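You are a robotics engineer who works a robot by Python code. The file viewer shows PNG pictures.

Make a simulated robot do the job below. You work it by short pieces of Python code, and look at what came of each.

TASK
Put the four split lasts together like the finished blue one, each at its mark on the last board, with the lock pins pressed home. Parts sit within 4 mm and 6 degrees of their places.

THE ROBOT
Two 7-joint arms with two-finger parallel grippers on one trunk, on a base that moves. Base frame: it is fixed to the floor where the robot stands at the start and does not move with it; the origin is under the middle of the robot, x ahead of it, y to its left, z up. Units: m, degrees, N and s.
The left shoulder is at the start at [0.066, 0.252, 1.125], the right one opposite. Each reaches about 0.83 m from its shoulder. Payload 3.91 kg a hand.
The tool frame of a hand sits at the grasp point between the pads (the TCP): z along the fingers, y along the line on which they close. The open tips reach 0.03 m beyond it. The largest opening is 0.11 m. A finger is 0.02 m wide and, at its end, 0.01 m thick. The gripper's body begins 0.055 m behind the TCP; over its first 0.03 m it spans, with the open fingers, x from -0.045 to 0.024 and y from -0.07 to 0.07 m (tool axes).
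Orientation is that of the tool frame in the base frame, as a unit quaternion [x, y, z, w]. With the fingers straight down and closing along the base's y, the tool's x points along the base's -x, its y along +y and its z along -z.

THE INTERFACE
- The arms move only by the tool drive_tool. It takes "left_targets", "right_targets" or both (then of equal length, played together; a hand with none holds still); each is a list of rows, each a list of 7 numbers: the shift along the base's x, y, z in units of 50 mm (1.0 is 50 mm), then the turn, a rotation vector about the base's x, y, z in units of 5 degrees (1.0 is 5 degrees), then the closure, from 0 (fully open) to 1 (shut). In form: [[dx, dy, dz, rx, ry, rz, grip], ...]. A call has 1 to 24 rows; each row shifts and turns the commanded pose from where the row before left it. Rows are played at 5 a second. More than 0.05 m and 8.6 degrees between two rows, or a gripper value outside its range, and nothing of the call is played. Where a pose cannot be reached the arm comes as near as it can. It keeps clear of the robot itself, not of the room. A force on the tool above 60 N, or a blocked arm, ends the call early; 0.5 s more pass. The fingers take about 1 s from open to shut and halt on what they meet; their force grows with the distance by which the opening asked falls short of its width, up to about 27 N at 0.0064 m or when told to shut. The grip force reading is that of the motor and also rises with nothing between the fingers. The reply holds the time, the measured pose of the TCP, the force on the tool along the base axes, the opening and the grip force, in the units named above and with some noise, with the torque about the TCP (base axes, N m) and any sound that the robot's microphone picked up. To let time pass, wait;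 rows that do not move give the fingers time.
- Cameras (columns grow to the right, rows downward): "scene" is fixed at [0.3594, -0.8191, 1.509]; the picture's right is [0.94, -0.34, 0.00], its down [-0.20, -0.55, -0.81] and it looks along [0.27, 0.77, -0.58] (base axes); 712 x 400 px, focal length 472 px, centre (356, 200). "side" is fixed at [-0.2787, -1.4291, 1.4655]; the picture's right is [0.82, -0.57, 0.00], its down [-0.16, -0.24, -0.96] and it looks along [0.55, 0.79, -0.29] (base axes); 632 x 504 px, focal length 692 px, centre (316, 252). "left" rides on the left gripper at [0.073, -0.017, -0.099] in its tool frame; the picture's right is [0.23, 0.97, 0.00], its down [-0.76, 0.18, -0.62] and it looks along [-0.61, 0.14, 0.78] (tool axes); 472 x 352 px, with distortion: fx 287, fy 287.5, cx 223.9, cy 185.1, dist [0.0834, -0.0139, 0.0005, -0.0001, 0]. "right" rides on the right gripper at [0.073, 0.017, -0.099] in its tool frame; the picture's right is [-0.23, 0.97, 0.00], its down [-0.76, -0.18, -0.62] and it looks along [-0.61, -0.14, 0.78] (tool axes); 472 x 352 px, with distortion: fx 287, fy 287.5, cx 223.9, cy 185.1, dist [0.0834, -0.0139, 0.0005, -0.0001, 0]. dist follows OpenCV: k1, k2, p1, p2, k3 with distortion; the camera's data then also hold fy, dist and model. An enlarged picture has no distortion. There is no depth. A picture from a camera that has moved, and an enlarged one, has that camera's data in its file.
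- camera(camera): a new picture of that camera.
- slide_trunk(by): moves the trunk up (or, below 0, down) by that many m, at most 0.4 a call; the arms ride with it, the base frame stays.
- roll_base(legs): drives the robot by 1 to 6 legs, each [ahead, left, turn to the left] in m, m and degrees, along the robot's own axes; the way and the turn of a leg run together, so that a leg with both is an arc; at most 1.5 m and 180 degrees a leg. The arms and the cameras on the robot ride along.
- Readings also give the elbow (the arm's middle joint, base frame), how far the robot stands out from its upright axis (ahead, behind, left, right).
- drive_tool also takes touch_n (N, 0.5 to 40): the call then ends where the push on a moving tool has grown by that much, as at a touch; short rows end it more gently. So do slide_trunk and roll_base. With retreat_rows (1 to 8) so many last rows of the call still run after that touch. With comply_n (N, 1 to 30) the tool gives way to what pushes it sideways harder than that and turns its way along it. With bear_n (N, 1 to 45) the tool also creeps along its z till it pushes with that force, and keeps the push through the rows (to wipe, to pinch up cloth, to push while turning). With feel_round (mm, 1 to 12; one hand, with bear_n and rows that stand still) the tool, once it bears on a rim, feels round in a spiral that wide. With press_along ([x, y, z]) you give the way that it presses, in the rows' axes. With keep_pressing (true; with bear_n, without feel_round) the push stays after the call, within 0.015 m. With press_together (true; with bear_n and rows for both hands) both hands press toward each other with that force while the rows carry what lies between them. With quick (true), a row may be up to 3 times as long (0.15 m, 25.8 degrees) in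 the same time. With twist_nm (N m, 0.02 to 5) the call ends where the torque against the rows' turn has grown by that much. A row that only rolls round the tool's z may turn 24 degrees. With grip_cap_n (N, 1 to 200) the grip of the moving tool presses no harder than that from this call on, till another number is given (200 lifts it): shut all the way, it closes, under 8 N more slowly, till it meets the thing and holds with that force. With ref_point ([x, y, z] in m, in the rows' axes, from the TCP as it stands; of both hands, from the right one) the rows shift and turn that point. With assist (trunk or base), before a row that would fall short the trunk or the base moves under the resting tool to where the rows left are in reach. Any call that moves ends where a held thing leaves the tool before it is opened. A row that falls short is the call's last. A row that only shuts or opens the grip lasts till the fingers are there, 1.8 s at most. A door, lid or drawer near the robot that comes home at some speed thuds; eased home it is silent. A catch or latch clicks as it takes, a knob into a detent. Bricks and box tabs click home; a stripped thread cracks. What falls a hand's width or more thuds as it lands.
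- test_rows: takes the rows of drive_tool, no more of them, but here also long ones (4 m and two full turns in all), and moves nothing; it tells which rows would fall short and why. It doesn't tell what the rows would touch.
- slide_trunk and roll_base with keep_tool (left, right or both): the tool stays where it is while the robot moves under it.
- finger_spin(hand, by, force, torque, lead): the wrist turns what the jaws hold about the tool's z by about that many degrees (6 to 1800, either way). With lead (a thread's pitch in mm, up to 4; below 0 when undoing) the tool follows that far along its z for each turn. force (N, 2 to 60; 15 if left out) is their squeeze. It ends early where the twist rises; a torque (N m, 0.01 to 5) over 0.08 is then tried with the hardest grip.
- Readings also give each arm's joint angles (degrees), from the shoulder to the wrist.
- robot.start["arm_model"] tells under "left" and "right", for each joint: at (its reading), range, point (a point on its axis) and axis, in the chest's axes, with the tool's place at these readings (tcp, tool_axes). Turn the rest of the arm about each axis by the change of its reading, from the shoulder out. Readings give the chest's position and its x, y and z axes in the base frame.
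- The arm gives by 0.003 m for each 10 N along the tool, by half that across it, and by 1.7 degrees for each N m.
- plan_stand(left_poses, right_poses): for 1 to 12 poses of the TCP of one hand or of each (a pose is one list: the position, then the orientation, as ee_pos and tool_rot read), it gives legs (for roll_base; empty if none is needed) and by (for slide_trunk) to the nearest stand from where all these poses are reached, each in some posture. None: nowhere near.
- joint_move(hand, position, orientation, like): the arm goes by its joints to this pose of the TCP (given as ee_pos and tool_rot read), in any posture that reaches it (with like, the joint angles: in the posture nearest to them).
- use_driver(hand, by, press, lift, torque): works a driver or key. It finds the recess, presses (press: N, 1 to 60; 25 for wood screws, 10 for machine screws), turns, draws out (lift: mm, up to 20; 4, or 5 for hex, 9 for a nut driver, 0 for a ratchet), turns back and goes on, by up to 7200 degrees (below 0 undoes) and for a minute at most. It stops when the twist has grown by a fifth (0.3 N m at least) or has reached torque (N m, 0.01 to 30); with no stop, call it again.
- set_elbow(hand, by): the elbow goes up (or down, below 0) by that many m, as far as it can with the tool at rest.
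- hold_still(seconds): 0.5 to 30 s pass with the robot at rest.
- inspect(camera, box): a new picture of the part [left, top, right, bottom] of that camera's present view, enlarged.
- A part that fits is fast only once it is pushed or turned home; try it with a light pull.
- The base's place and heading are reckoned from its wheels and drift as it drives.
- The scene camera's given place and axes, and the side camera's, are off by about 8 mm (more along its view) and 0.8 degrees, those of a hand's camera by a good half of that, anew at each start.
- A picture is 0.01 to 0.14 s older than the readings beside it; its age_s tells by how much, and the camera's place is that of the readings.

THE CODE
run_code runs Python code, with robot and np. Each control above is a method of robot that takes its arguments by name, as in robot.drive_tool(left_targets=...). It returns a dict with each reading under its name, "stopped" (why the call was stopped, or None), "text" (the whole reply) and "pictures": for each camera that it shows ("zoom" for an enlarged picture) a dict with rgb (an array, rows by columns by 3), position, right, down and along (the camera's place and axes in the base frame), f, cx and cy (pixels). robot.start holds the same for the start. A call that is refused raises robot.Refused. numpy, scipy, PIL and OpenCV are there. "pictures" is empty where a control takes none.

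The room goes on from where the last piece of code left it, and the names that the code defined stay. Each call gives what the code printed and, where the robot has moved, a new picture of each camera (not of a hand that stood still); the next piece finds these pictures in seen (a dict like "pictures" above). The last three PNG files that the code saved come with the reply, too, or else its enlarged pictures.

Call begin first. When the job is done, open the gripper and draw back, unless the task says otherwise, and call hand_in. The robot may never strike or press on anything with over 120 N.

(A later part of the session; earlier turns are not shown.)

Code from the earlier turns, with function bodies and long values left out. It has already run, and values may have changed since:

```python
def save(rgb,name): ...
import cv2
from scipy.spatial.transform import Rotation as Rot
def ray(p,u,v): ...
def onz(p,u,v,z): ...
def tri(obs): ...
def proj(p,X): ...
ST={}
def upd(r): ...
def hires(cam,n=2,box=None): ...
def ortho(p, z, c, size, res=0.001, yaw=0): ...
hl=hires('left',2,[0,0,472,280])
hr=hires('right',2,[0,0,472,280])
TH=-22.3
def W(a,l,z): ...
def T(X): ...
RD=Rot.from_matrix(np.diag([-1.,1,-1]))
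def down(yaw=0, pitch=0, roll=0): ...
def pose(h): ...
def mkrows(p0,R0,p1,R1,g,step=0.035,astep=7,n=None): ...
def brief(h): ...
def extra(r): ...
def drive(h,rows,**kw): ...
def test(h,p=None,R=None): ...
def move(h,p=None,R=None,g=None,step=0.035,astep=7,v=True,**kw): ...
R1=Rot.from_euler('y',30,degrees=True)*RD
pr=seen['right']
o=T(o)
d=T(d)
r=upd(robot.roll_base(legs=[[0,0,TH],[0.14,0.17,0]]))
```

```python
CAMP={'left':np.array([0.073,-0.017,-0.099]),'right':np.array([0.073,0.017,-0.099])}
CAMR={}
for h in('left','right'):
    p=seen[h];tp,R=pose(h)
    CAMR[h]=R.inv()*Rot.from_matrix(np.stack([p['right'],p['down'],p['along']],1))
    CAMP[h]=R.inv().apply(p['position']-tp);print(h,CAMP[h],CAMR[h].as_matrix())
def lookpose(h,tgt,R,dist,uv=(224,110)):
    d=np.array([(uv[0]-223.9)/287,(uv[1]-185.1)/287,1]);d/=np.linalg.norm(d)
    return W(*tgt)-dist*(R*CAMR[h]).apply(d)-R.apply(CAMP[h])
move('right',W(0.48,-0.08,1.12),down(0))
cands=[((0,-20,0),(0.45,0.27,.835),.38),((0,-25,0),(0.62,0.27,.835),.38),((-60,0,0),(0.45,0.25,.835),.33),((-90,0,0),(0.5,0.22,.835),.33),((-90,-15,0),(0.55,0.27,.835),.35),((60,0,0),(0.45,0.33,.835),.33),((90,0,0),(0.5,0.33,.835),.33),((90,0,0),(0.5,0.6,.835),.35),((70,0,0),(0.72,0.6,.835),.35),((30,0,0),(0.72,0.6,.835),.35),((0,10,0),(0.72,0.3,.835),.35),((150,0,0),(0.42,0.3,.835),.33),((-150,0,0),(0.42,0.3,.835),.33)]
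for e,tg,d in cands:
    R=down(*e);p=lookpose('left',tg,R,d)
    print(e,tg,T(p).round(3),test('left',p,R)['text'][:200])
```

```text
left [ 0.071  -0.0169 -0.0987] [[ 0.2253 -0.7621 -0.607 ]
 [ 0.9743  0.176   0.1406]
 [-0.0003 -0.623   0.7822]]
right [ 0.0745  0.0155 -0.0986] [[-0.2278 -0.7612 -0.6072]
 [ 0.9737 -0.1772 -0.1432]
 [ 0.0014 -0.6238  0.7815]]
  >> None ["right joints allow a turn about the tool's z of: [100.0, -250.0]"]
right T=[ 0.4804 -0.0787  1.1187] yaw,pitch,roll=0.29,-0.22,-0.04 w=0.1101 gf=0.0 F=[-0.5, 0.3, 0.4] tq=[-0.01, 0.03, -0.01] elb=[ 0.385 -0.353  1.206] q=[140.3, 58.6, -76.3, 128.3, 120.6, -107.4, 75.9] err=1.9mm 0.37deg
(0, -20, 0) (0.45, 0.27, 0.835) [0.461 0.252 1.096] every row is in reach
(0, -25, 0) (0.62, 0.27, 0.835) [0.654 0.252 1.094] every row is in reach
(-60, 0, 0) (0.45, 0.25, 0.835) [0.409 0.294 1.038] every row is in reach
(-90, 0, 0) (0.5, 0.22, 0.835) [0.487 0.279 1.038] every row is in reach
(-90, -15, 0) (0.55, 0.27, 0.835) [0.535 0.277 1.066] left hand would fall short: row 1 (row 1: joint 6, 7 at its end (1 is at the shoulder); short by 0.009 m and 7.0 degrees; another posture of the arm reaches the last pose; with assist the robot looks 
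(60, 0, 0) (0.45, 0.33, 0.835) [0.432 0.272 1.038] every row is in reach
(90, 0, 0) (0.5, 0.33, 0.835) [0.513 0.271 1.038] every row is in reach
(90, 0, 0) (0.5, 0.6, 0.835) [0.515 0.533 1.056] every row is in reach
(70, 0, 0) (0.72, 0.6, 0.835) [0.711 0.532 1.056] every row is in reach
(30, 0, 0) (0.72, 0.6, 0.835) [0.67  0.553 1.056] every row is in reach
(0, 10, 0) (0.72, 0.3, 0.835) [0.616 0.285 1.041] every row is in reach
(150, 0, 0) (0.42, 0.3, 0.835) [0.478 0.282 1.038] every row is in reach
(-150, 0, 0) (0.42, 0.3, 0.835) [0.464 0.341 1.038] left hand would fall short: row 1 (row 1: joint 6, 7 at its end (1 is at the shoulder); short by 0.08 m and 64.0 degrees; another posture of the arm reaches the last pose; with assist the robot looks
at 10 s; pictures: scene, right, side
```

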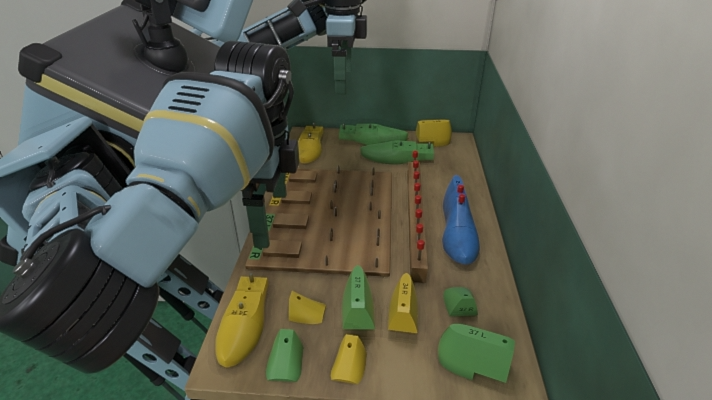

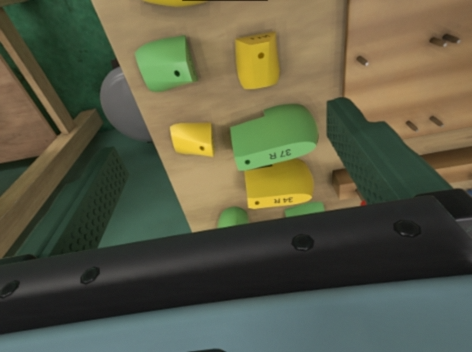

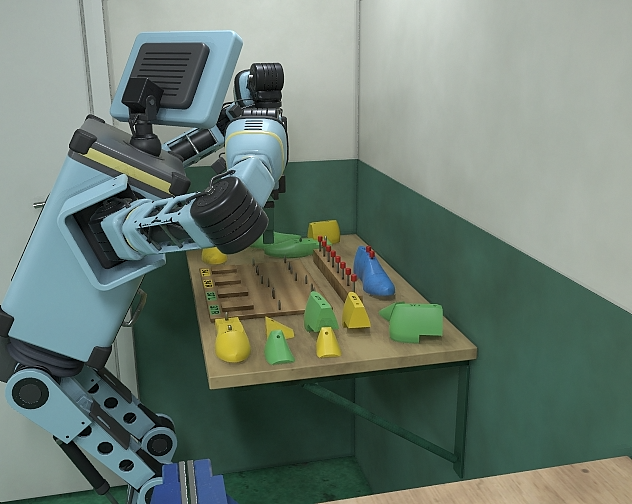

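```python
def settle(t=0.5): return upd(robot.hold_still(seconds=t))
settle(1.0)
for h in('left','right'):
    p=robot.camera(camera=h)['pictures'][h];tp,R=pose(h)
    CAMR[h]=R.inv()*Rot.from_matrix(np.stack([p['right'],p['down'],p['along']],1))
    CAMP[h]=R.inv().apply(p['position']-tp);print(h,CAMP[h])
def extra(r):
    std=('time_s','left_','right_','trunk travel','robot x','stands out','chest ','left joints allow','right joints allow')
    return [l for l in r['text'].split('\n') if not l.startswith(std)]
V={}
STAND=1
def snap(h,name,n=2,box=(0,0,472,280)):
    settle(0.6)
    p=hires(h,n,list(box) if box is not None else None);p['stand']=STAND;V[name]=p
    return p
def gmove(h,p,R,seg=0.09,aseg=35,lim=0.68,**kw):
    # segmented move with wall guard
    p0,R0=pose(h);dr=(R*R0.inv()).as_rotvec()
    n=max(1,int(np.ceil(max(np.linalg.norm(p-p0)/seg,np.degrees(np.linalg.norm(dr))/aseg))))
    for i in range(1,n+1):
        r=move(h,p0+(p-p0)*i/n,Rot.from_rotvec(dr*i/n)*R0,v=(i==n),**kw)
        ext=T([*ST['robot x, y, heading'][:2],0])[1]+ST['stands out'][2]
        if r['stopped'] or ext>lim:
            print('GUARD',ext,brief(h));raise RuntimeError('guard')
    return r
def view(h,name,e,tg,d,**kw):
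    R=down(*e);gmove(h,lookpose(h,tg,R,d),R);return snap(h,name,**kw)
def sheet(ims,name,cols=2,w=None):
    ims=[np.asarray(i['rgb'] if isinstance(i,dict) else i) for i in ims]
    if w: ims=[cv2.resize(i,(w,int(i.shape[0]*w/i.shape[1])),interpolation=cv2.INTER_AREA) for i in ims]
    H=max(i.shape[0] for i in ims);Wd=max(i.shape[1] for i in ims);rows=-(-len(ims)//cols)
    o=np.zeros((H*rows,Wd*cols,3),np.uint8)
    for k,i in enumerate(ims): o[k//cols*H:k//cols*H+i.shape[0],k%cols*Wd:k%cols*Wd+i.shape[1]]=i
    save(o,name)
view('left','L1',(0,-25,0),(0.62,0.27,.835),.38)
view('left','L2',(0,-20,0),(0.45,0.27,.835),.38)
view('left','L3',(-60,0,0),(0.48,0.25,.835),.35)
view('left','L4',(-90,0,0),(0.52,0.22,.835),.35)
sheet([V[k] for k in('L1','L2','L3','L4')],'a.png')
print(ST['stands out'])
```

```text
left [ 0.0723 -0.0173 -0.0986]
right [ 0.0742  0.0168 -0.0989]
left T=[0.6545 0.2516 1.093 ] yaw,pitch,roll=-0.10,-24.89,-0.34 w=0.1101 gf=0.0 F=[-0.2, 0.1, -0.1] tq=[0.0, 0.02, 0.02] elb=[0.515 0.471 1.231] q=[138.3, 13.2, -98.8, 64.0, -50.4, 110.0, -125.5] err=1.1mm 0.33deg
left T=[0.4633 0.2528 1.0942] yaw,pitch,roll=0.06,-19.86,0.09 w=0.1101 gf=0.0 F=[0.4, 0.0, 0.1] tq=[0.0, -0.03, 0.03] elb=[0.468 0.555 1.276] q=[149.3, 28.7, -97.1, 115.0, -41.9, 88.8, -97.2] err=1.6mm 0.16deg
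left T=[0.4353 0.3002 1.0567] yaw,pitch,roll=-59.75,-0.14,0.33 w=0.1101 gf=0.1 F=[-0.3, 0.0, 0.5] tq=[0.02, -0.01, -0.02] elb=[0.45  0.607 1.246] q=[143.9, 39.3, -88.2, 137.6, -63.0, 87.7, -141.9] err=1.2mm 0.44deg
left T=[0.5038 0.2845 1.056 ] yaw,pitch,roll=-88.80,-0.00,0.00 w=0.1101 gf=0.0 F=[-0.3, -0.8, -0.1] tq=[-0.02, 0.0, -0.02] elb=[0.501 0.563 1.111] q=[112.1, 29.6, -59.9, 124.8, -78.0, 115.0, -172.4] err=1.9mm 1.20deg
[0.44, 0.295, 0.467, 0.589]
at 23 s; pictures: scene, left, side, a.png
```

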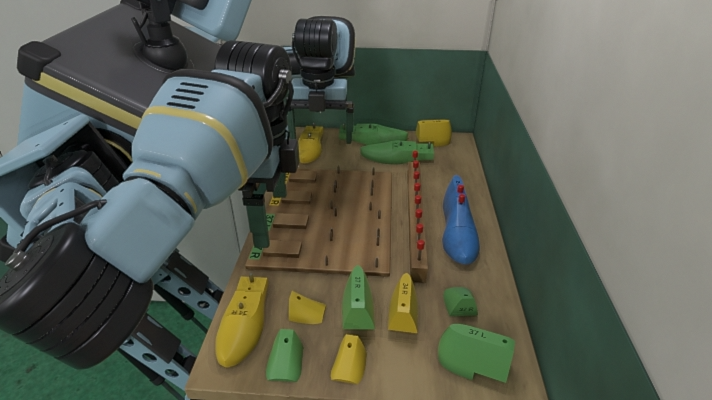

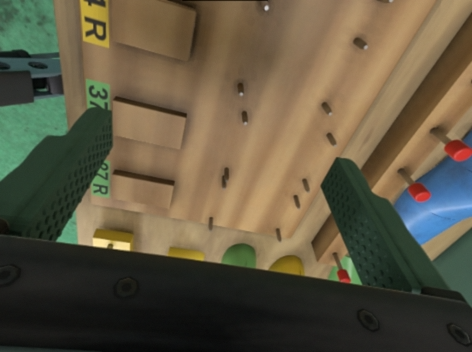

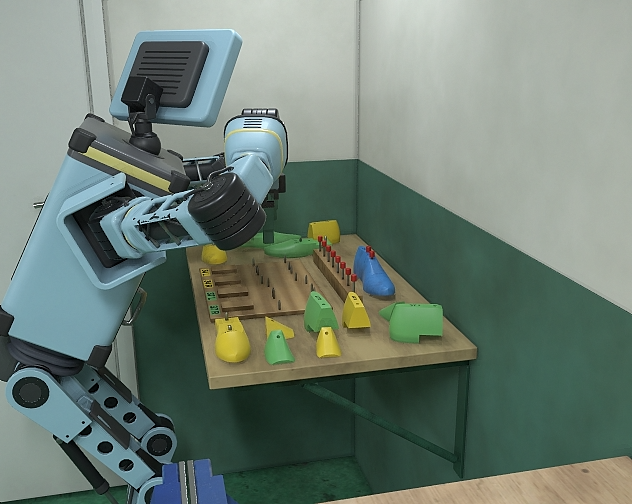

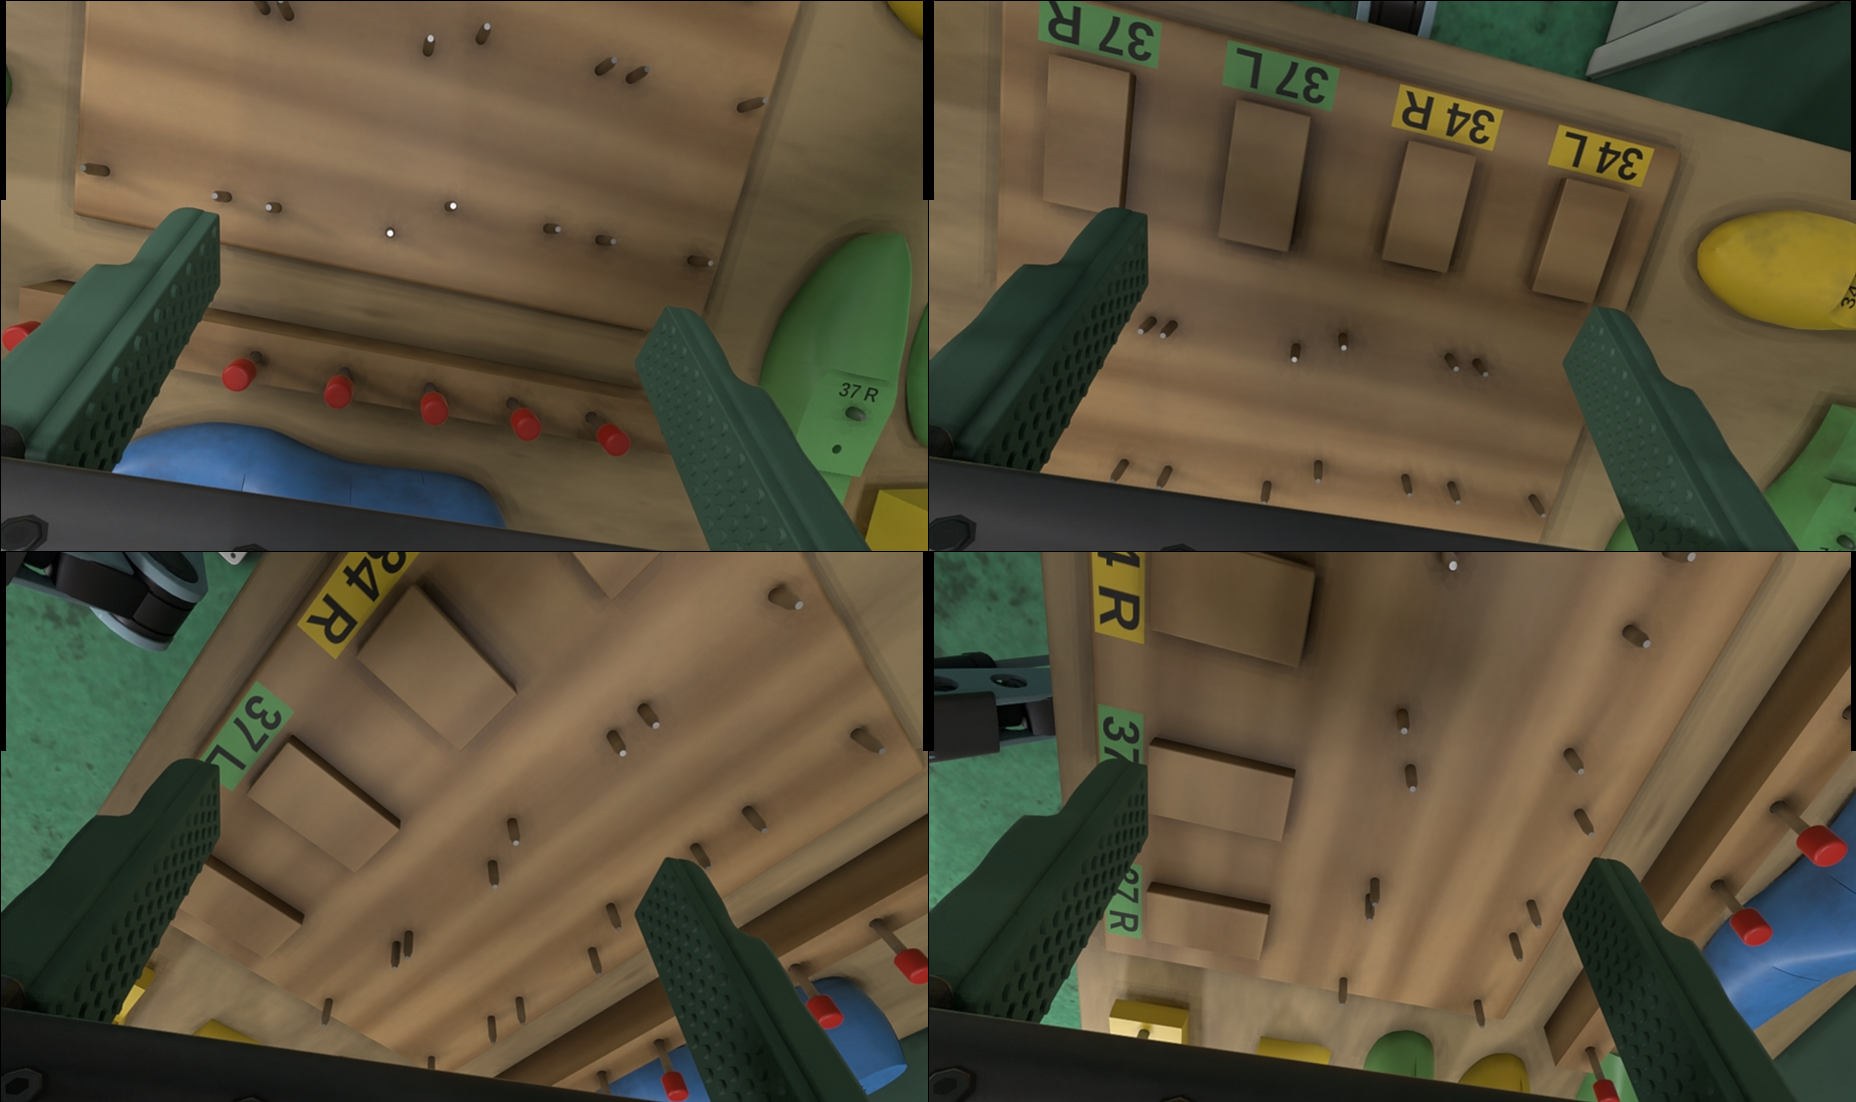

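```python
view('left','L5',(0,0,0),(0.52,0.27,.835),.38)
view('left','L6',(60,0,0),(0.50,0.31,.835),.37)
view('left','L7',(100,0,0),(0.52,0.30,.835),.37)
view('left','L8',(150,0,0),(0.46,0.3,.835),.37)
sheet([V[k] for k in('L5','L6','L7','L8')],'a.png')
print(ST['stands out'])
A=[];b=[]
for k,p in V.items():
    R=Rot.from_quat(p['q']);A.append(np.hstack([R.as_matrix(),np.eye(3)]));b.append(p['position']-p['tcp'])
    print(k,R.inv().apply(b[-1]),np.degrees((R.inv()*Rot.from_matrix(np.stack([p['right'],p['down'],p['along']],1))*CAMR['left'].inv()).as_rotvec()))
x=np.linalg.lstsq(np.vstack(A),np.hstack(b),rcond=None)[0];print(x,np.vstack(A)@x-np.hstack(b))
```

```text
left T=[0.4438 0.2514 1.0849] yaw,pitch,roll=0.40,0.29,-0.29 w=0.1101 gf=0.1 F=[0.2, 0.3, -0.3] tq=[-0.02, 0.0, 0.01] elb=[0.486 0.555 1.24 ] q=[140.4, 28.9, -79.5, 128.9, -61.7, 93.4, -77.1] err=2.1mm 0.57deg
left T=[0.4753 0.2385 1.0757] yaw,pitch,roll=60.22,0.04,0.11 w=0.1101 gf=0.0 F=[-1.6, 0.5, -0.1] tq=[0.04, -0.01, 0.02] elb=[0.476 0.55  1.269] q=[146.5, 27.2, -91.0, 123.1, -62.1, 86.6, -25.1] err=2.5mm 0.25deg
left T=[0.5502 0.2314 1.0731] yaw,pitch,roll=99.64,-0.27,0.21 w=0.1101 gf=0.0 F=[0.4, -0.7, -0.1] tq=[0.0, 0.01, 0.01] elb=[0.479 0.534 1.278] q=[147.5, 24.5, -98.7, 109.4, -63.2, 85.2, 1.3] err=2.1mm 0.50deg
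left T=[0.5302 0.2758 1.0772] yaw,pitch,roll=149.99,0.41,0.20 w=0.1101 gf=0.1 F=[0.3, 0.7, -0.2] tq=[0.01, 0.0, -0.01] elb=[0.453 0.575 1.285] q=[152.6, 32.3, -102.3, 116.7, -60.6, 83.9, 49.5] err=3.6mm 0.46deg
[0.492, 0.296, 0.472, 0.589]
L1 [ 0.0708 -0.016  -0.0979] [-0.048  -0.1573 -0.1752]
L2 [ 0.0712 -0.0171 -0.0985] [ 0.1008 -0.1174 -0.1058]
L3 [ 0.0742 -0.0138 -0.0973] [ 0.0349 -0.1079 -0.1494]
L4 [ 0.0753 -0.017  -0.0995] [-0.0204 -0.081  -0.1623]
L5 [ 0.0723 -0.0168 -0.0986] [-0.0942  0.0287 -0.0137]
L6 [ 0.0704 -0.0192 -0.0976] [ 0.0465 -0.0709 -0.0882]
L7 [ 0.0712 -0.0172 -0.0984] [-0.0708 -0.1273 -0.0724]
L8 [ 0.0751 -0.0208 -0.0967] [ 0.0983  0.0709 -0.0302]
[ 0.0734 -0.0178 -0.1002  0.0021  0.001  -0.0024] [ 0.0001 -0.0001  0.0008  0.0004  0.0009  0.0001 -0.0017 -0.0003  0.0006  0.0007 -0.0005 -0.0016  0.0006  0.0005 -0.0007 -0.0011  0.0003  0.0003
  0.0022 -0.0013 -0.0005 -0.0012  0.0005  0.0012]
at 38 s; pictures: scene, left, side, a.png
```

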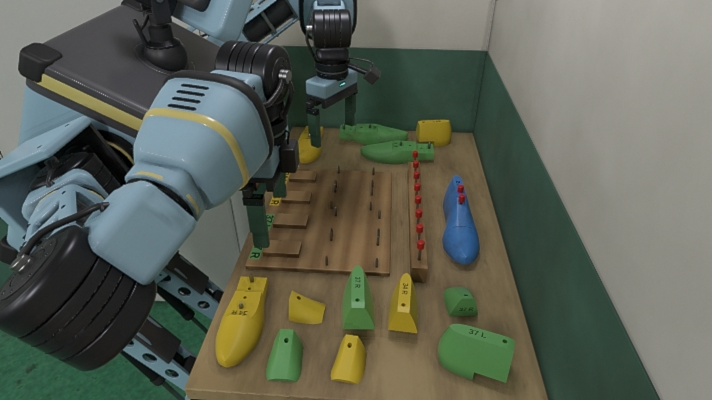

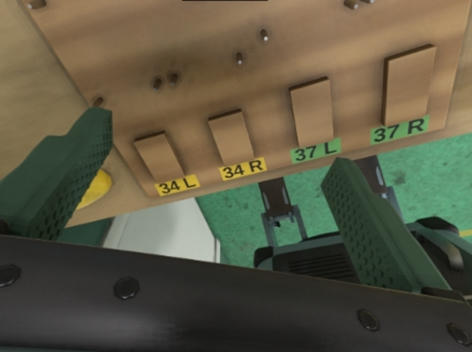

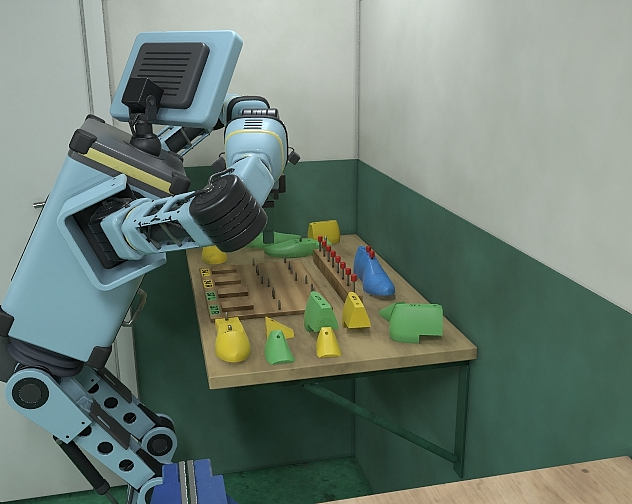

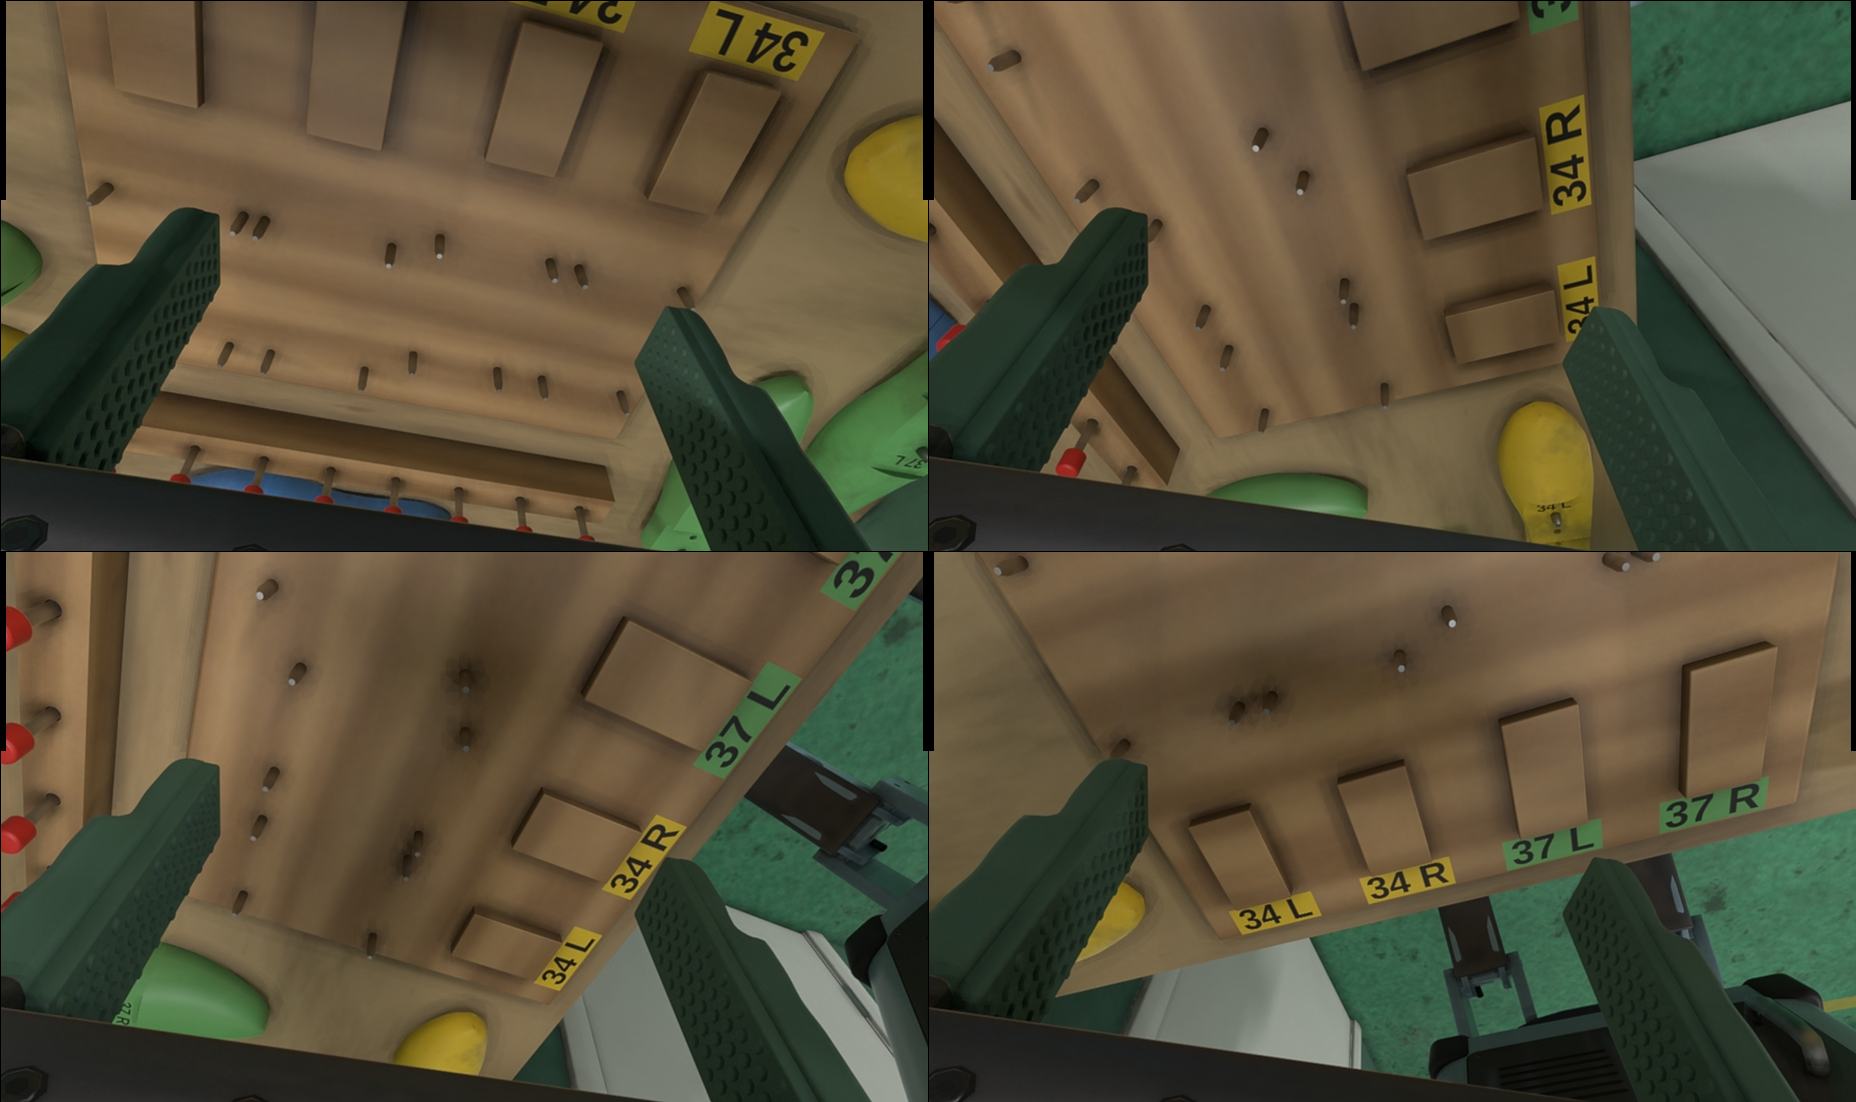

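```python
from scipy.optimize import least_squares
X,e=tri([(V['L1'],430,38),(V['L2'],367,359),(V['L5'],389,264),(V['L3'],493,332)]);print(T(X),e)
zt=X[2]
near=[(V['L5'],90,203),(V['L5'],234,233),(V['L5'],255,237),(V['L5'],389,264),(V['L5'],439,256),(V['L5'],555,280),(V['L5'],586,286),(V['L1'],764,101)]
far=[(V['L1'],*q) for q in[(84,168),(215,195),(269,206),(390,232),(453,205),(558,229),(613,241),(710,263)]]
PEG=np.array([onz(*o,zt) for o in near+far]);print(T(PEG))
def crop(p,uv,r,s=1):
    M=np.array([[s,0,r*s-s*uv[0]],[0,s,r*s-s*uv[1]]],float)
    return cv2.warpAffine(p['rgb'],M,(int(2*r*s),int(2*r*s)),flags=cv2.INTER_CUBIC)
def findtip(p,uv,r=9):
    im=p['rgb'].astype(np.float32);u,v=int(round(uv[0])),int(round(uv[1]))
    if u<r+14 or v<r+6 or u>im.shape[1]-r-14 or v>im.shape[0]-r-6: return None
    c=im[v-r-5:v+r+6,u-r-5:u+r+6]
    if np.median(c[...,0]-c[...,1])<8: return None
    s=cv2.GaussianBlur(c[...,2]-0.55*c[...,0],(0,0),1.0);s-=np.median(s)
    q=s[5:-5,5:-5];j,i=np.unravel_index(q.argmax(),q.shape);j+=5;i+=5
    if s[j,i]<12 or c[j,i,1]>c[j,i,0]+8: return None
    w=np.clip(s[j-5:j+6,i-5:i+6]-0.45*s[j,i],0,None);Y,Xx=np.mgrid[-5:6,-5:6]
    return np.array([u-r-5+i+(w*Xx).sum()/w.sum(),v-r-5+j+(w*Y).sum()/w.sum()])
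CAL={'left':np.zeros(6),'right':np.zeros(6)}
def Rc(p): return Rot.from_matrix(np.stack([p['right'],p['down'],p['along']],1))
def cor(p,d=None,mode='cam'):
    h=p['cam'];d=CAL[h] if d is None else d
    if mode=='cam': R=Rc(p);o=p['position']
    else: Rt=Rot.from_quat(p['q']);R=Rt*CAMR[h];o=p['tcp']+Rt.apply(CAMP[h])
    q=dict(p);M=(R*Rot.from_rotvec(d[3:6])).as_matrix()
    q.update(position=o+R.apply(d[:3]),right=M[:,0],down=M[:,1],along=M[:,2]);return q
def collect(keys,r=9):
    O=[]
    for k in keys:
        for i,uv in enumerate(proj(cor(V[k]),PEG)):
            t=findtip(V[k],uv,r)
            if t is not None:O.append((k,i,t))
    return O
def BA(O,mode,hands=('left',)):
    keys=sorted({o[0] for o in O});idx={k:[o[1] for o in O if o[0]==k] for k in keys};ob={k:np.array([o[2] for o in O if o[0]==k]) for k in keys}
    def f(x):
        P=x[6*len(hands):].reshape(-1,3)
        return np.concatenate([(proj(cor(V[k],x[6*hands.index(V[k]['cam']):][:6],mode),P[idx[k]])-ob[k]).ravel() for k in keys]+[(P-PEG).ravel()*1])
    s=least_squares(f,np.concatenate([*[CAL[h] for h in hands],PEG.ravel()]),loss='soft_l1',f_scale=0.4,x_scale=0.001)
    e=np.linalg.norm(s.fun[:-PEG.size].reshape(-1,2),axis=1);print(mode,len(e),'median px',np.median(e),'90%',np.percentile(e,90),'cal',s.x[:6*len(hands)])
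    return s
O=collect([k for k in V]);s=BA(O,'cam');s2=BA(O,'tcp')
```

```text
[0.5408 0.2409 0.8857] [np.float64(1.33), np.float64(0.89), np.float64(1.17), np.float64(2.37)]
[[0.5404 0.0776 0.8857]
 [0.5405 0.1538 0.8857]
 [0.5402 0.1653 0.8857]
 [0.5397 0.2416 0.8857]
 [0.528  0.2687 0.8857]
 [0.5276 0.3388 0.8857]
 [0.5272 0.3581 0.8857]
 [0.5299 0.4266 0.8857]
 [0.6416 0.0816 0.8857]
 [0.6411 0.1467 0.8857]
 [0.6408 0.1746 0.8857]
 [0.6409 0.2399 0.8857]
 [0.6196 0.2708 0.8857]
 [0.6199 0.3315 0.8857]
 [0.6198 0.3644 0.8857]
 [0.6199 0.425  0.8857]]
cam 81 median px 0.8501551710552927 90% 2.0452218531876984 cal [ 0.0002 -0.0059  0.0004 -0.0037 -0.005  -0.0026]
tcp 81 median px 0.4576877518682308 90% 1.184725144144966 cal [-0.0009 -0.0039 -0.0031  0.0001 -0.004   0.0011]
at 38 s; pictures: none, as the robot has not moved
```

```python
def cor(p,d=None,mode='tcp'):
    if p['cam'] not in CAL: return p
    h=p['cam'];d=CAL[h] if d is None else d
    Rt=Rot.from_quat(p['q'])
    if mode=='cam': R=Rc(p);o=p['position']
    elif mode=='tcp': R=Rt*CAMR[h];o=p['tcp']+Rt.apply(CAMP[h])
    elif mode=='mix': R=Rc(p);o=p['tcp']+(R*CAMR[h].inv()).apply(CAMP[h])
    q=dict(p);M=(R*Rot.from_rotvec(d[3:6])).as_matrix()
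    q.update(position=o+R.apply(d[:3]),right=M[:,0],down=M[:,1],along=M[:,2]);return q
CAL['left']=s2.x[:6];PEG=s2.x[6:].reshape(-1,3)
O=collect([k for k in V],r=4)
for m in('cam','mix','tcp'):
    s=BA(O,m)
    res=s.fun[:-PEG.size].reshape(-1,2);ks=np.array([o[0] for o in O])
    for k in sorted(set(ks)): print('   ',k,(ks==k).sum(),np.median(res[ks==k],0).round(2),res[ks==k].std(0).round(2))
print(T(s.x[6:].reshape(-1,3)))
```

```text
cam 92 median px 0.9392866389070404 90% 3.1169869688192176 cal [ 0.0002 -0.007   0.0011 -0.005  -0.0048 -0.002 ]
    L1 13 [ 0.01 -0.05] [0.76 0.29]
    L2 13 [0.72 0.24] [0.37 0.24]
    L3 14 [-1.65  0.1 ] [0.53 0.4 ]
    L4 11 [-0.07 -0.8 ] [0.58 0.61]
    L5 15 [0.11 0.51] [0.21 0.32]
    L6 10 [ 0.56 -0.42] [0.23 0.34]
    L7 10 [-2.93 -1.15] [0.4  0.39]
    L8 6 [0.29 3.46] [0.39 1.26]
mix 92 median px 0.46397600163372876 90% 1.9432452383682943 cal [-0.0004 -0.0045 -0.0023 -0.0002 -0.0054  0.0008]
    L1 13 [-0.08  0.09] [0.16 0.14]
    L2 13 [-0.42 -0.33] [0.25 0.18]
    L3 14 [ 1.39 -0.12] [0.21 0.16]
    L4 11 [-0.11 -0.04] [0.25 0.1 ]
    L5 15 [-0.2   0.18] [0.14 0.15]
    L6 10 [-0.41 -0.17] [0.21 0.23]
    L7 10 [1.9  1.21] [0.22 0.18]
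    L8 6 [ 0.04 -0.31] [0.35 0.12]
tcp 92 median px 0.6633851580968103 90% 2.43097636019983 cal [-0.0008 -0.0034 -0.0037  0.0002 -0.0041  0.001 ]
    L1 13 [-0.11  0.07] [0.25 0.25]
    L2 13 [-0.63 -0.51] [0.33 0.43]
    L3 14 [ 1.22 -0.07] [0.44 0.18]
    L4 11 [-0.07  0.27] [0.17 0.14]
    L5 15 [ 0.09 -0.18] [0.25 0.26]
    L6 10 [-0.61  0.05] [0.27 0.17]
    L7 10 [2.38 1.71] [0.39 0.25]
    L8 6 [-0.28 -0.94] [0.32 0.39]
[[0.5354 0.0723 0.8873]
 [0.5355 0.149  0.8879]
 [0.5354 0.1612 0.888 ]
 [0.5357 0.237  0.8876]
 [0.5233 0.2644 0.8865]
 [0.5235 0.3343 0.8865]
 [0.5235 0.3532 0.8865]
 [0.5238 0.4233 0.8861]
 [0.6351 0.0744 0.8877]
 [0.6353 0.1407 0.8877]
 [0.6355 0.1686 0.8874]
 [0.6359 0.2347 0.8871]
 [0.6146 0.2659 0.886 ]
 [0.6147 0.3269 0.8861]
 [0.6147 0.3602 0.8862]
 [0.6146 0.4211 0.8865]]
at 38 s; pictures: none, as the robot has not moved
```

```python
WB=[0.4,1.0]
def tool_of(p,wb=None):
    wb=WB if wb is None else wb;h=p['cam']
    Rt=Rot.from_quat(p['q']);Rk=Rc(p)*CAMR[h].inv()
    R=Rot.from_rotvec((Rk*Rt.inv()).as_rotvec()*wb[1])*Rt
    return (1-wb[0])*p['tcp']+wb[0]*(p['position']-Rk.apply(CAMP[h])),R
def cor(p,d=None,mode=None):
    if p['cam'] not in CAL or p.get('done'): return p
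    h=p['cam'];d=CAL[h] if d is None else d
    tp,Rt=tool_of(p,mode)
    R=Rt*CAMR[h];o=tp+Rt.apply(CAMP[h])
    q=dict(p);M=(R*Rot.from_rotvec(d[3:6])).as_matrix()
    q.update(position=o+R.apply(d[:3]),right=M[:,0],down=M[:,1],along=M[:,2],done=True,tp=tp,Rt=Rt);return q
CAMP={'left':np.array([0.073,-0.017,-0.099]),'right':np.array([0.073,0.017,-0.099])}
for wb in([0,1],[0.2,1],[0.35,1],[0.5,1],[0.7,1],[0.35,0.5],[0.35,0]):
    s=BA(O,wb);res=s.fun[:-PEG.size].reshape(-1,2);print('  rms',np.sqrt((res**2).mean()),[np.median(res[ks==k],0).round(1).tolist() for k in sorted(set(ks))])
for k,p in V.items():
    Rk=Rc(p)*CAMR['left'].inv();print(k,1000*T(p['position']-Rk.apply(CAMP['left'])-p['tcp']),np.degrees(T((Rk*Rot.from_quat(p['q']).inv()).as_rotvec())),p['base'])
```

```text
[0, 1] 92 median px 0.4639760297277863 90% 1.9432452272541736 cal [-0.0008 -0.0043 -0.0017 -0.0002 -0.0054  0.0008]
  rms 0.7117993262071264 [[-0.1, 0.1], [-0.4, -0.3], [1.4, -0.1], [-0.1, -0.0], [-0.2, 0.2], [-0.4, -0.2], [1.9, 1.2], [0.0, -0.3]]
[0.2, 1] 92 median px 0.45851438594462246 90% 0.8588734932624698 cal [-0.0004 -0.0045 -0.0013 -0.0007 -0.0058 -0.0003]
  rms 0.39143785851651286 [[-0.2, 0.1], [-0.3, -0.3], [0.8, -0.1], [0.0, -0.2], [-0.2, 0.3], [-0.4, -0.4], [0.8, 0.5], [0.0, 0.1]]
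[0.35, 1] 92 median px 0.3038013654644447 90% 0.5955997817391306 cal [-0.0004 -0.0049 -0.0006 -0.0011 -0.0055 -0.0007]
  rms 0.2813273000643855 [[-0.1, -0.0], [-0.2, -0.1], [0.3, -0.0], [-0.0, -0.4], [-0.2, 0.3], [-0.2, -0.5], [0.1, 0.1], [0.2, 0.6]]
[0.5, 1] 92 median px 0.3253486959831775 90% 0.6866267999929285 cal [-0.0004 -0.0056  0.0001 -0.0018 -0.005  -0.0006]
  rms 0.37523992435399917 [[-0.1, -0.1], [0.1, 0.1], [-0.1, 0.0], [-0.1, -0.5], [-0.0, 0.3], [0.1, -0.5], [-0.3, -0.1], [0.5, 1.4]]
[0.7, 1] 92 median px 0.641232090630395 90% 1.4292200074025 cal [-0.0004 -0.0062  0.0006 -0.0032 -0.0046 -0.0008]
  rms 0.6614359359753927 [[-0.0, -0.1], [0.5, 0.2], [-0.7, 0.1], [-0.0, -0.7], [0.1, 0.4], [0.3, -0.4], [-1.3, -0.5], [0.4, 2.3]]
[0.35, 0.5] 92 median px 0.2741984399212811 90% 0.5586175633672555 cal [-0.0004 -0.0046 -0.0013 -0.0014 -0.0056 -0.0003]
  rms 0.24446026522305506 [[-0.2, 0.1], [-0.2, -0.2], [0.3, 0.0], [0.1, -0.2], [-0.0, 0.1], [-0.4, -0.4], [0.3, 0.3], [-0.0, 0.2]]
[0.35, 0] 92 median px 0.3512786014291606 90% 0.6935934692000654 cal [-0.0004 -0.0043 -0.0019 -0.0018 -0.0054  0.0001]
  rms 0.32123922426242363 [[-0.1, 0.1], [-0.3, -0.2], [0.2, 0.0], [0.1, -0.0], [0.2, -0.1], [-0.5, -0.2], [0.5, 0.6], [-0.3, -0.1]]
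L1 [ 1.8026  1.3279 -1.7883] [ 0.1172 -0.1562  0.14  ] [0.1904, 0.1006, -22.4]
L2 [ 1.7519 -0.1099 -1.059 ] [-0.058  -0.1179  0.1336] [0.1904, 0.1006, -22.4]
L3 [ 2.3536  2.6027 -1.5812] [-0.1111 -0.0252  0.149 ] [0.1904, 0.1006, -22.4]
L4 [0.2012 2.2582 0.6086] [-0.0808 -0.0224  0.1622] [0.1904, 0.1006, -22.4]
L5 [ 0.6787  0.4236 -0.4281] [0.0941 0.029  0.0137] [0.1904, 0.1006, -22.4]
L6 [ 3.2009  1.2656 -1.3437] [ 0.0384 -0.0758  0.0881] [0.1904, 0.1006, -22.4]
L7 [-0.3253  2.017  -0.4193] [0.1137 0.0914 0.072 ] [0.1904, 0.1006, -22.4]
L8 [ 3.8546  2.2839 -2.4332] [ 0.0498 -0.1106  0.0297] [0.1904, 0.1006, -22.4]
at 38 s; pictures: none, as the robot has not moved
```

```python
WB=[0.35,0.5]
s=BA(O,WB);CAL['left']=s.x[:6];PEG=s.x[6:].reshape(-1,3)
view('left','L9',(80,5,0),(0.58,0.58,.87),.40)
view('left','L10',(80,-10,0),(0.72,0.60,.87),.36)
sheet([V[k] for k in('L9','L10')],'a.png')
print(ST['stands out'])
```

```text
[0.35, 0.5] 92 median px 0.2741984399212811 90% 0.5586175633672555 cal [-0.0004 -0.0046 -0.0013 -0.0014 -0.0056 -0.0003]
GUARD 0.6833245504439323 left T=[0.5478 0.3422 1.0927] yaw,pitch,roll=126.86,1.85,-0.89 w=0.1101 gf=0.0 F=[0.7, -0.8, -0.7] tq=[0.05, -0.03, 0.0] elb=[0.432 0.622 1.263] q=[150.7, 41.7, -99.2, 115.8, -63.0, 93.3, 19.1]
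Traceback (most recent call last):
  File "code17", line 4, in <module>
    view('left','L9',(80,5,0),(0.58,0.58,.87),.40)
    ~~~~^^^^^^^^^^^^^^^^^^^^^^^^^^^^^^^^^^^^^^^^^^
  File "code12", line 28, in view
    R=down(*e);gmove(h,lookpose(h,tg,R,d),R);return snap(h,name,**kw)
               ~~~~~^^^^^^^^^^^^^^^^^^^^^^^^
  File "code12", line 25, in gmove
    print('GUARD',ext,brief(h));raise RuntimeError('guard')
                                ^^^^^^^^^^^^^^^^^^^^^^^^^^^
RuntimeError: guard
at 39 s; pictures: scene, left, side
```

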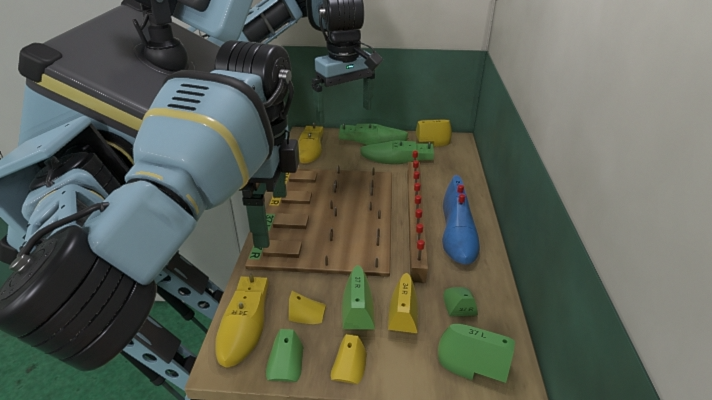

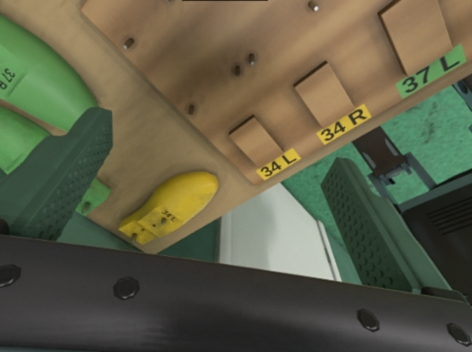

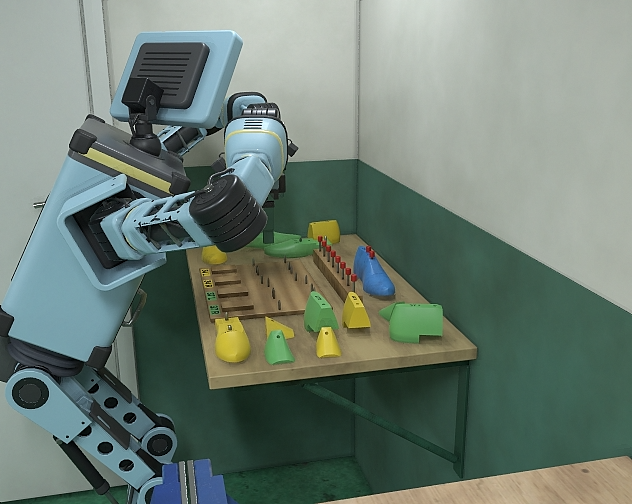

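```python
snap('left','L9')
C=lambda k:cor(V[k])
def triT(obs):
    X,e=tri([(C(k) if isinstance(k,str) else k,u,v) for k,u,v in obs]);return T(X),[float(x) for x in e]
print('label34L corner',triT([('L2',1654-928,149),('L5',824,34),('L7',566,991-551),('L8',1241-928,934-551)]))
print('label34L corner2',triT([('L2',1560-928,125),('L5',711,2),('L7',601,935-551),('L8',1321-928,914-551)]))
print('block',triT([('L2',1566-928,178),('L5',709,72),('L6',1553-928,290)]))
# arm model
AM=robot.start['arm_model']
def chest():
    return np.array(ST['chest position']),Rot.from_matrix(np.array(ST['chest axes']).T)
def fk(h,q,ch=None):
    m=AM[h];Rm=np.eye(3);t=np.zeros(3);pts=[];axs=[]
    for i in range(7):
        pt=np.array(m['point'][i]);ax=np.array(m['axis'][i]);ax=ax/np.linalg.norm(ax)
        pts.append(Rm@pt+t);axs.append(Rm@ax)
        Ri=cv2.Rodrigues(ax*np.radians(q[i]-m['at'][i]))[0]
        t=Rm@(pt-Ri@pt)+t;Rm=Rm@Ri
    cp,cR=chest() if ch is None else ch;cM=cR.as_matrix()
    return cp+cM@(Rm@np.array(m['tcp'])+t),Rot.from_matrix(cM@Rm@np.array(m['tool_axes']).T),cp+np.array(pts)@cM.T
for h in('left','right'):
    p,R,pts=fk(h,ST[h+'_joint angles']);print(p-pose(h)[0],np.degrees((R*pose(h)[1].inv()).magnitude()),T(pts),T(ST[h+'_elbow']))
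save(V['L9']['rgb'],'a.png')
```

```text
label34L corner (array([0.3758, 0.42  , 0.8647]), [1.21, 0.44, 3.67, 2.12])
label34L corner2 (array([0.3764, 0.3622, 0.8619]), [0.51, 0.18, 0.35, 0.49])
block (array([0.4032, 0.372 , 0.8717]), [0.61, 0.39, 0.22])
[0.002  0.0009 0.    ] 0.1353528325110227 [[0.204  0.3518 1.1212]
 [0.2038 0.4218 1.1212]
 [0.2664 0.4883 1.1614]
 [0.4318 0.6217 1.2619]
 [0.4869 0.5363 1.2779]
 [0.5502 0.3374 1.2829]
 [0.55   0.3392 1.2279]] [0.4323 0.6217 1.2626]
[ 0.0015  0.0005 -0.0002] 0.10347241380647289 [[ 0.2048 -0.0122  1.1212]
 [ 0.205  -0.0822  1.1212]
 [ 0.2528 -0.1674  1.1417]
 [ 0.3848 -0.351   1.2055]
 [ 0.4321 -0.2705  1.2484]
 [ 0.4819 -0.0766  1.3085]
 [ 0.4818 -0.0768  1.2535]] [ 0.3842 -0.3526  1.2064]
at 39 s; pictures: scene, side, a.png
```

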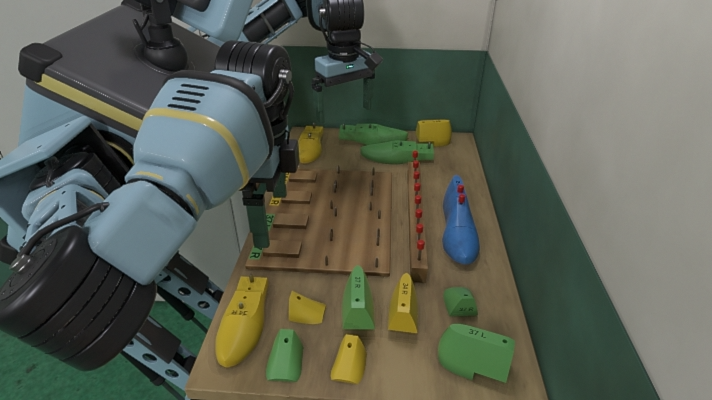

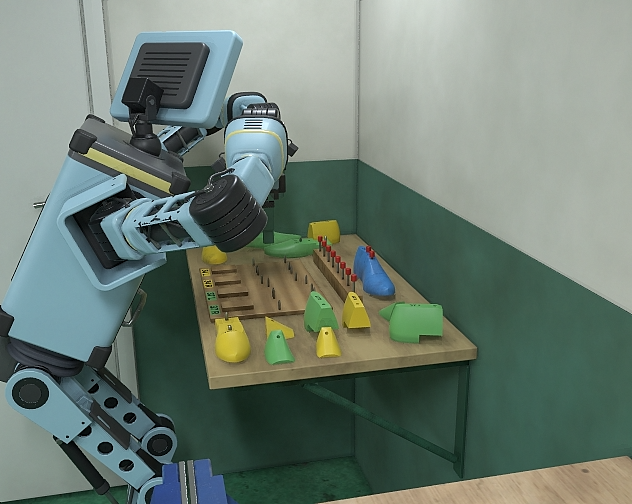

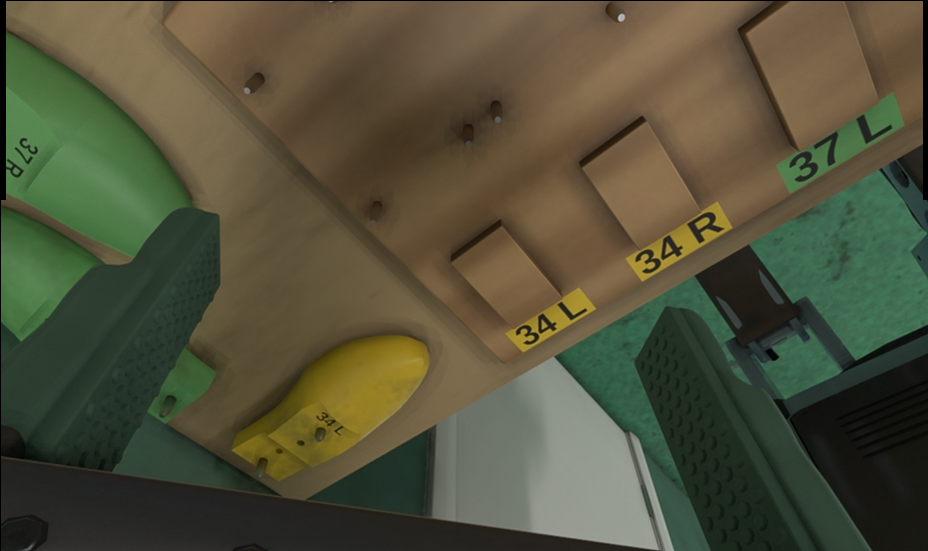

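```python
p=C('L9')
print('table left edge',T(onz(p,170,425,0.85)),T(onz(p,278,493,0.85)),'front',T(onz(p,320,490,0.85)),T(onz(p,900,150,0.85)))
print('door',T(onz(p,556,356,0.005)),T(onz(p,624,431,0.005)), T(onz(C('L6'),1636-928,160,0.005)), T(onz(C('L6'),1855-928,400,0.005)))
for k,h in(('hl',hl),('hr',hr)): V[k]=h;h['stand']=0
print('start',T(onz(C('hl'),816,354,0.85)),T(onz(C('hl'),686,25,0)),T(onz(C('hl'),575,158,0)))
def ik(h,p,R,q0,cost=None,ch=None,wc=1.0):
    lo,hi=np.array(AM[h]['range']).T
    def f(q):
        pp,RR,pts=fk(h,q,ch)
        r=[(pp-p)*1000,np.degrees((RR*R.inv()).as_rotvec())*3,(q-q0)*0.003]
        if cost: r.append(np.atleast_1d(cost(q,T(pts)))*wc)
        return np.concatenate(r)
    s=least_squares(f,np.clip(q0,lo+3.1,hi-3.1),bounds=(lo+3,hi-3),max_nfev=100)
    pp,RR,pts=fk(h,s.x,ch)
    return s.x,np.linalg.norm(pp-p)*1000,np.degrees((RR*R.inv()).magnitude()),T(pts)
q0=np.array(ST['left_joint angles'])
for tg,yaw in[((0.43,0.62,0.88),90),((0.62,0.66,0.88),0),((0.70,0.55,0.88),0),((0.82,0.65,0.9),0),((0.43,0.62,1.0),90),((0.62,0.6,1.0),0)]:
    for q1 in(q0,np.array([150,0,-140,100,-20,60,0.])):
        q,e,ea,pts=ik('left',W(*tg),down(yaw),q1,lambda q,P:5*(P[3,1]-0.4))
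        print(tg,yaw,q.round(0),round(e,1),round(ea,1),pts[3])
```

```text
table left edge [0.491 0.707 0.85 ] [0.3717 0.7082 0.85  ] front [0.3496 0.6729 0.85  ] [0.3539 0.1744 0.85  ]
door [-0.3079  0.713   0.005 ] [-0.6742  0.7161  0.005 ] [0.0643 0.7152 0.005 ] [-0.4923  1.5683  0.005 ]
start [0.3523 0.7057 0.85  ] [0.1671 0.7129 0.    ] [0.4813 0.7168 0.    ]
(0.43, 0.62, 0.88) 90 [ 167.  113. -139.  134. -104.  100.  -62.] 0.0 0.0 [0.1479 0.7365 1.0235]
(0.43, 0.62, 0.88) 90 [ 167.  113. -139.  134. -104.  100.  -62.] 0.0 0.0 [0.1479 0.7365 1.0235]
(0.62, 0.66, 0.88) 0 [ 152.   67. -144.   94.  -78.   67. -162.] 0.0 0.0 [0.3392 0.721  1.1829]
(0.62, 0.66, 0.88) 0 [ 152.   67. -144.   94.  -78.   67. -162.] 0.0 0.0 [0.3392 0.721  1.1829]
(0.7, 0.55, 0.88) 0 [ 145.   43. -144.   84.  -64.   60. -156.] 0.0 0.0 [0.4414 0.6376 1.2141]
(0.7, 0.55, 0.88) 0 [ 145.   43. -144.   84.  -64.   60. -156.] 0.0 0.0 [0.4414 0.6376 1.2141]
(0.82, 0.65, 0.9) 0 [ 118.   40.  -98.   44.  -90.   79. -169.] 19.1 10.0 [0.477  0.6142 1.1158]
(0.82, 0.65, 0.9) 0 [ 118.   40.  -98.   44.  -90.   79. -169.] 19.1 10.0 [0.477  0.6142 1.1158]
(0.43, 0.62, 1.0) 90 [ 166.  104. -117.  134.  -83.  112.  -57.] 0.0 0.0 [0.1768 0.7512 1.0716]
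(0.43, 0.62, 1.0) 90 [ 166.  104. -117.  134.  -83.  112.  -57.] 0.0 0.0 [0.1768 0.7512 1.0716]
(0.62, 0.6, 1.0) 0 [ 167.   62. -143.  100.  -71.   80. -154.] 0.0 0.0 [0.3342 0.7075 1.2354]
(0.62, 0.6, 1.0) 0 [ 167.   62. -143.  100.  -71.   80. -154.] 0.0 0.0 [0.3342 0.7075 1.2354]
at 39 s; pictures: none, as the robot has not moved
```

```python
def baseT(): 
    b=ST['robot x, y, heading'];return np.array([*T([b[0],b[1],0])[:2],b[2]-TH])
def gobase(a,l,hd=0,**kw):
    global STAND
    b=baseT();d=Rot.from_euler('z',-b[2],degrees=True).apply([a-b[0],l-b[1],0])
    r=upd(robot.roll_base(legs=[[float(d[0]),float(d[1]),float(hd-b[2])]],**kw));STAND+=1
    if r['stopped'] or extra(r): print('>>',r['stopped'],extra(r))
    settle(1.0);print('base',baseT(),'stand',STAND,ST['stands out']);return r
def leftext():
    return max(T(ST['left_elbow'])[1]+0.065,T(ST['right_elbow'])[1]+0.065)
def gmove(h,p,R,seg=0.09,aseg=35,lim=0.665,**kw):
    p0,R0=pose(h);dr=(R*R0.inv()).as_rotvec()
    n=max(1,int(np.ceil(max(np.linalg.norm(p-p0)/seg,np.degrees(np.linalg.norm(dr))/aseg))))
    for i in range(1,n+1):
        e0=leftext()
        r=move(h,p0+(p-p0)*i/n,Rot.from_rotvec(dr*i/n)*R0,v=(i==n),**kw)
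        ext=leftext()
        if r['stopped'] or (ext>lim and ext>e0):
            print('GUARD',ext,brief(h));raise RuntimeError('guard')
    return r
PEG1=PEG.copy()
gobase(0.16,0.0)
view('left','L10',(80,5,0),(0.58,0.52,.87),.42)
view('left','L11',(60,0,0),(0.72,0.57,.87),.38)
sheet([V[k] for k in('L10','L11')],'a.png')
print(ST['stands out'])
```

```text
base [0.1587 0.0076 0.5   ] stand 2 [0.496, 0.296, 0.519, 0.589]
left T=[0.5832 0.3997 1.1481] yaw,pitch,roll=80.00,4.98,0.01 w=0.1101 gf=0.2 F=[0.2, -0.1, -0.6] tq=[-0.02, 0.02, 0.01] elb=[0.358 0.554 1.211] q=[152.9, 66.2, -94.7, 105.6, -72.8, 114.6, -59.2] err=3.5mm 0.02deg
left T=[0.6957 0.4953 1.118 ] yaw,pitch,roll=60.22,-0.33,0.11 w=0.1101 gf=0.0 F=[0.1, -0.1, -0.2] tq=[-0.04, 0.01, -0.03] elb=[0.404 0.527 1.206] q=[144.3, 57.5, -97.7, 69.4, -81.6, 108.6, -107.9] err=1.6mm 0.41deg
[0.607, 0.297, 0.583, 0.589]
at 49 s; pictures: scene, right, left, side, a.png
```

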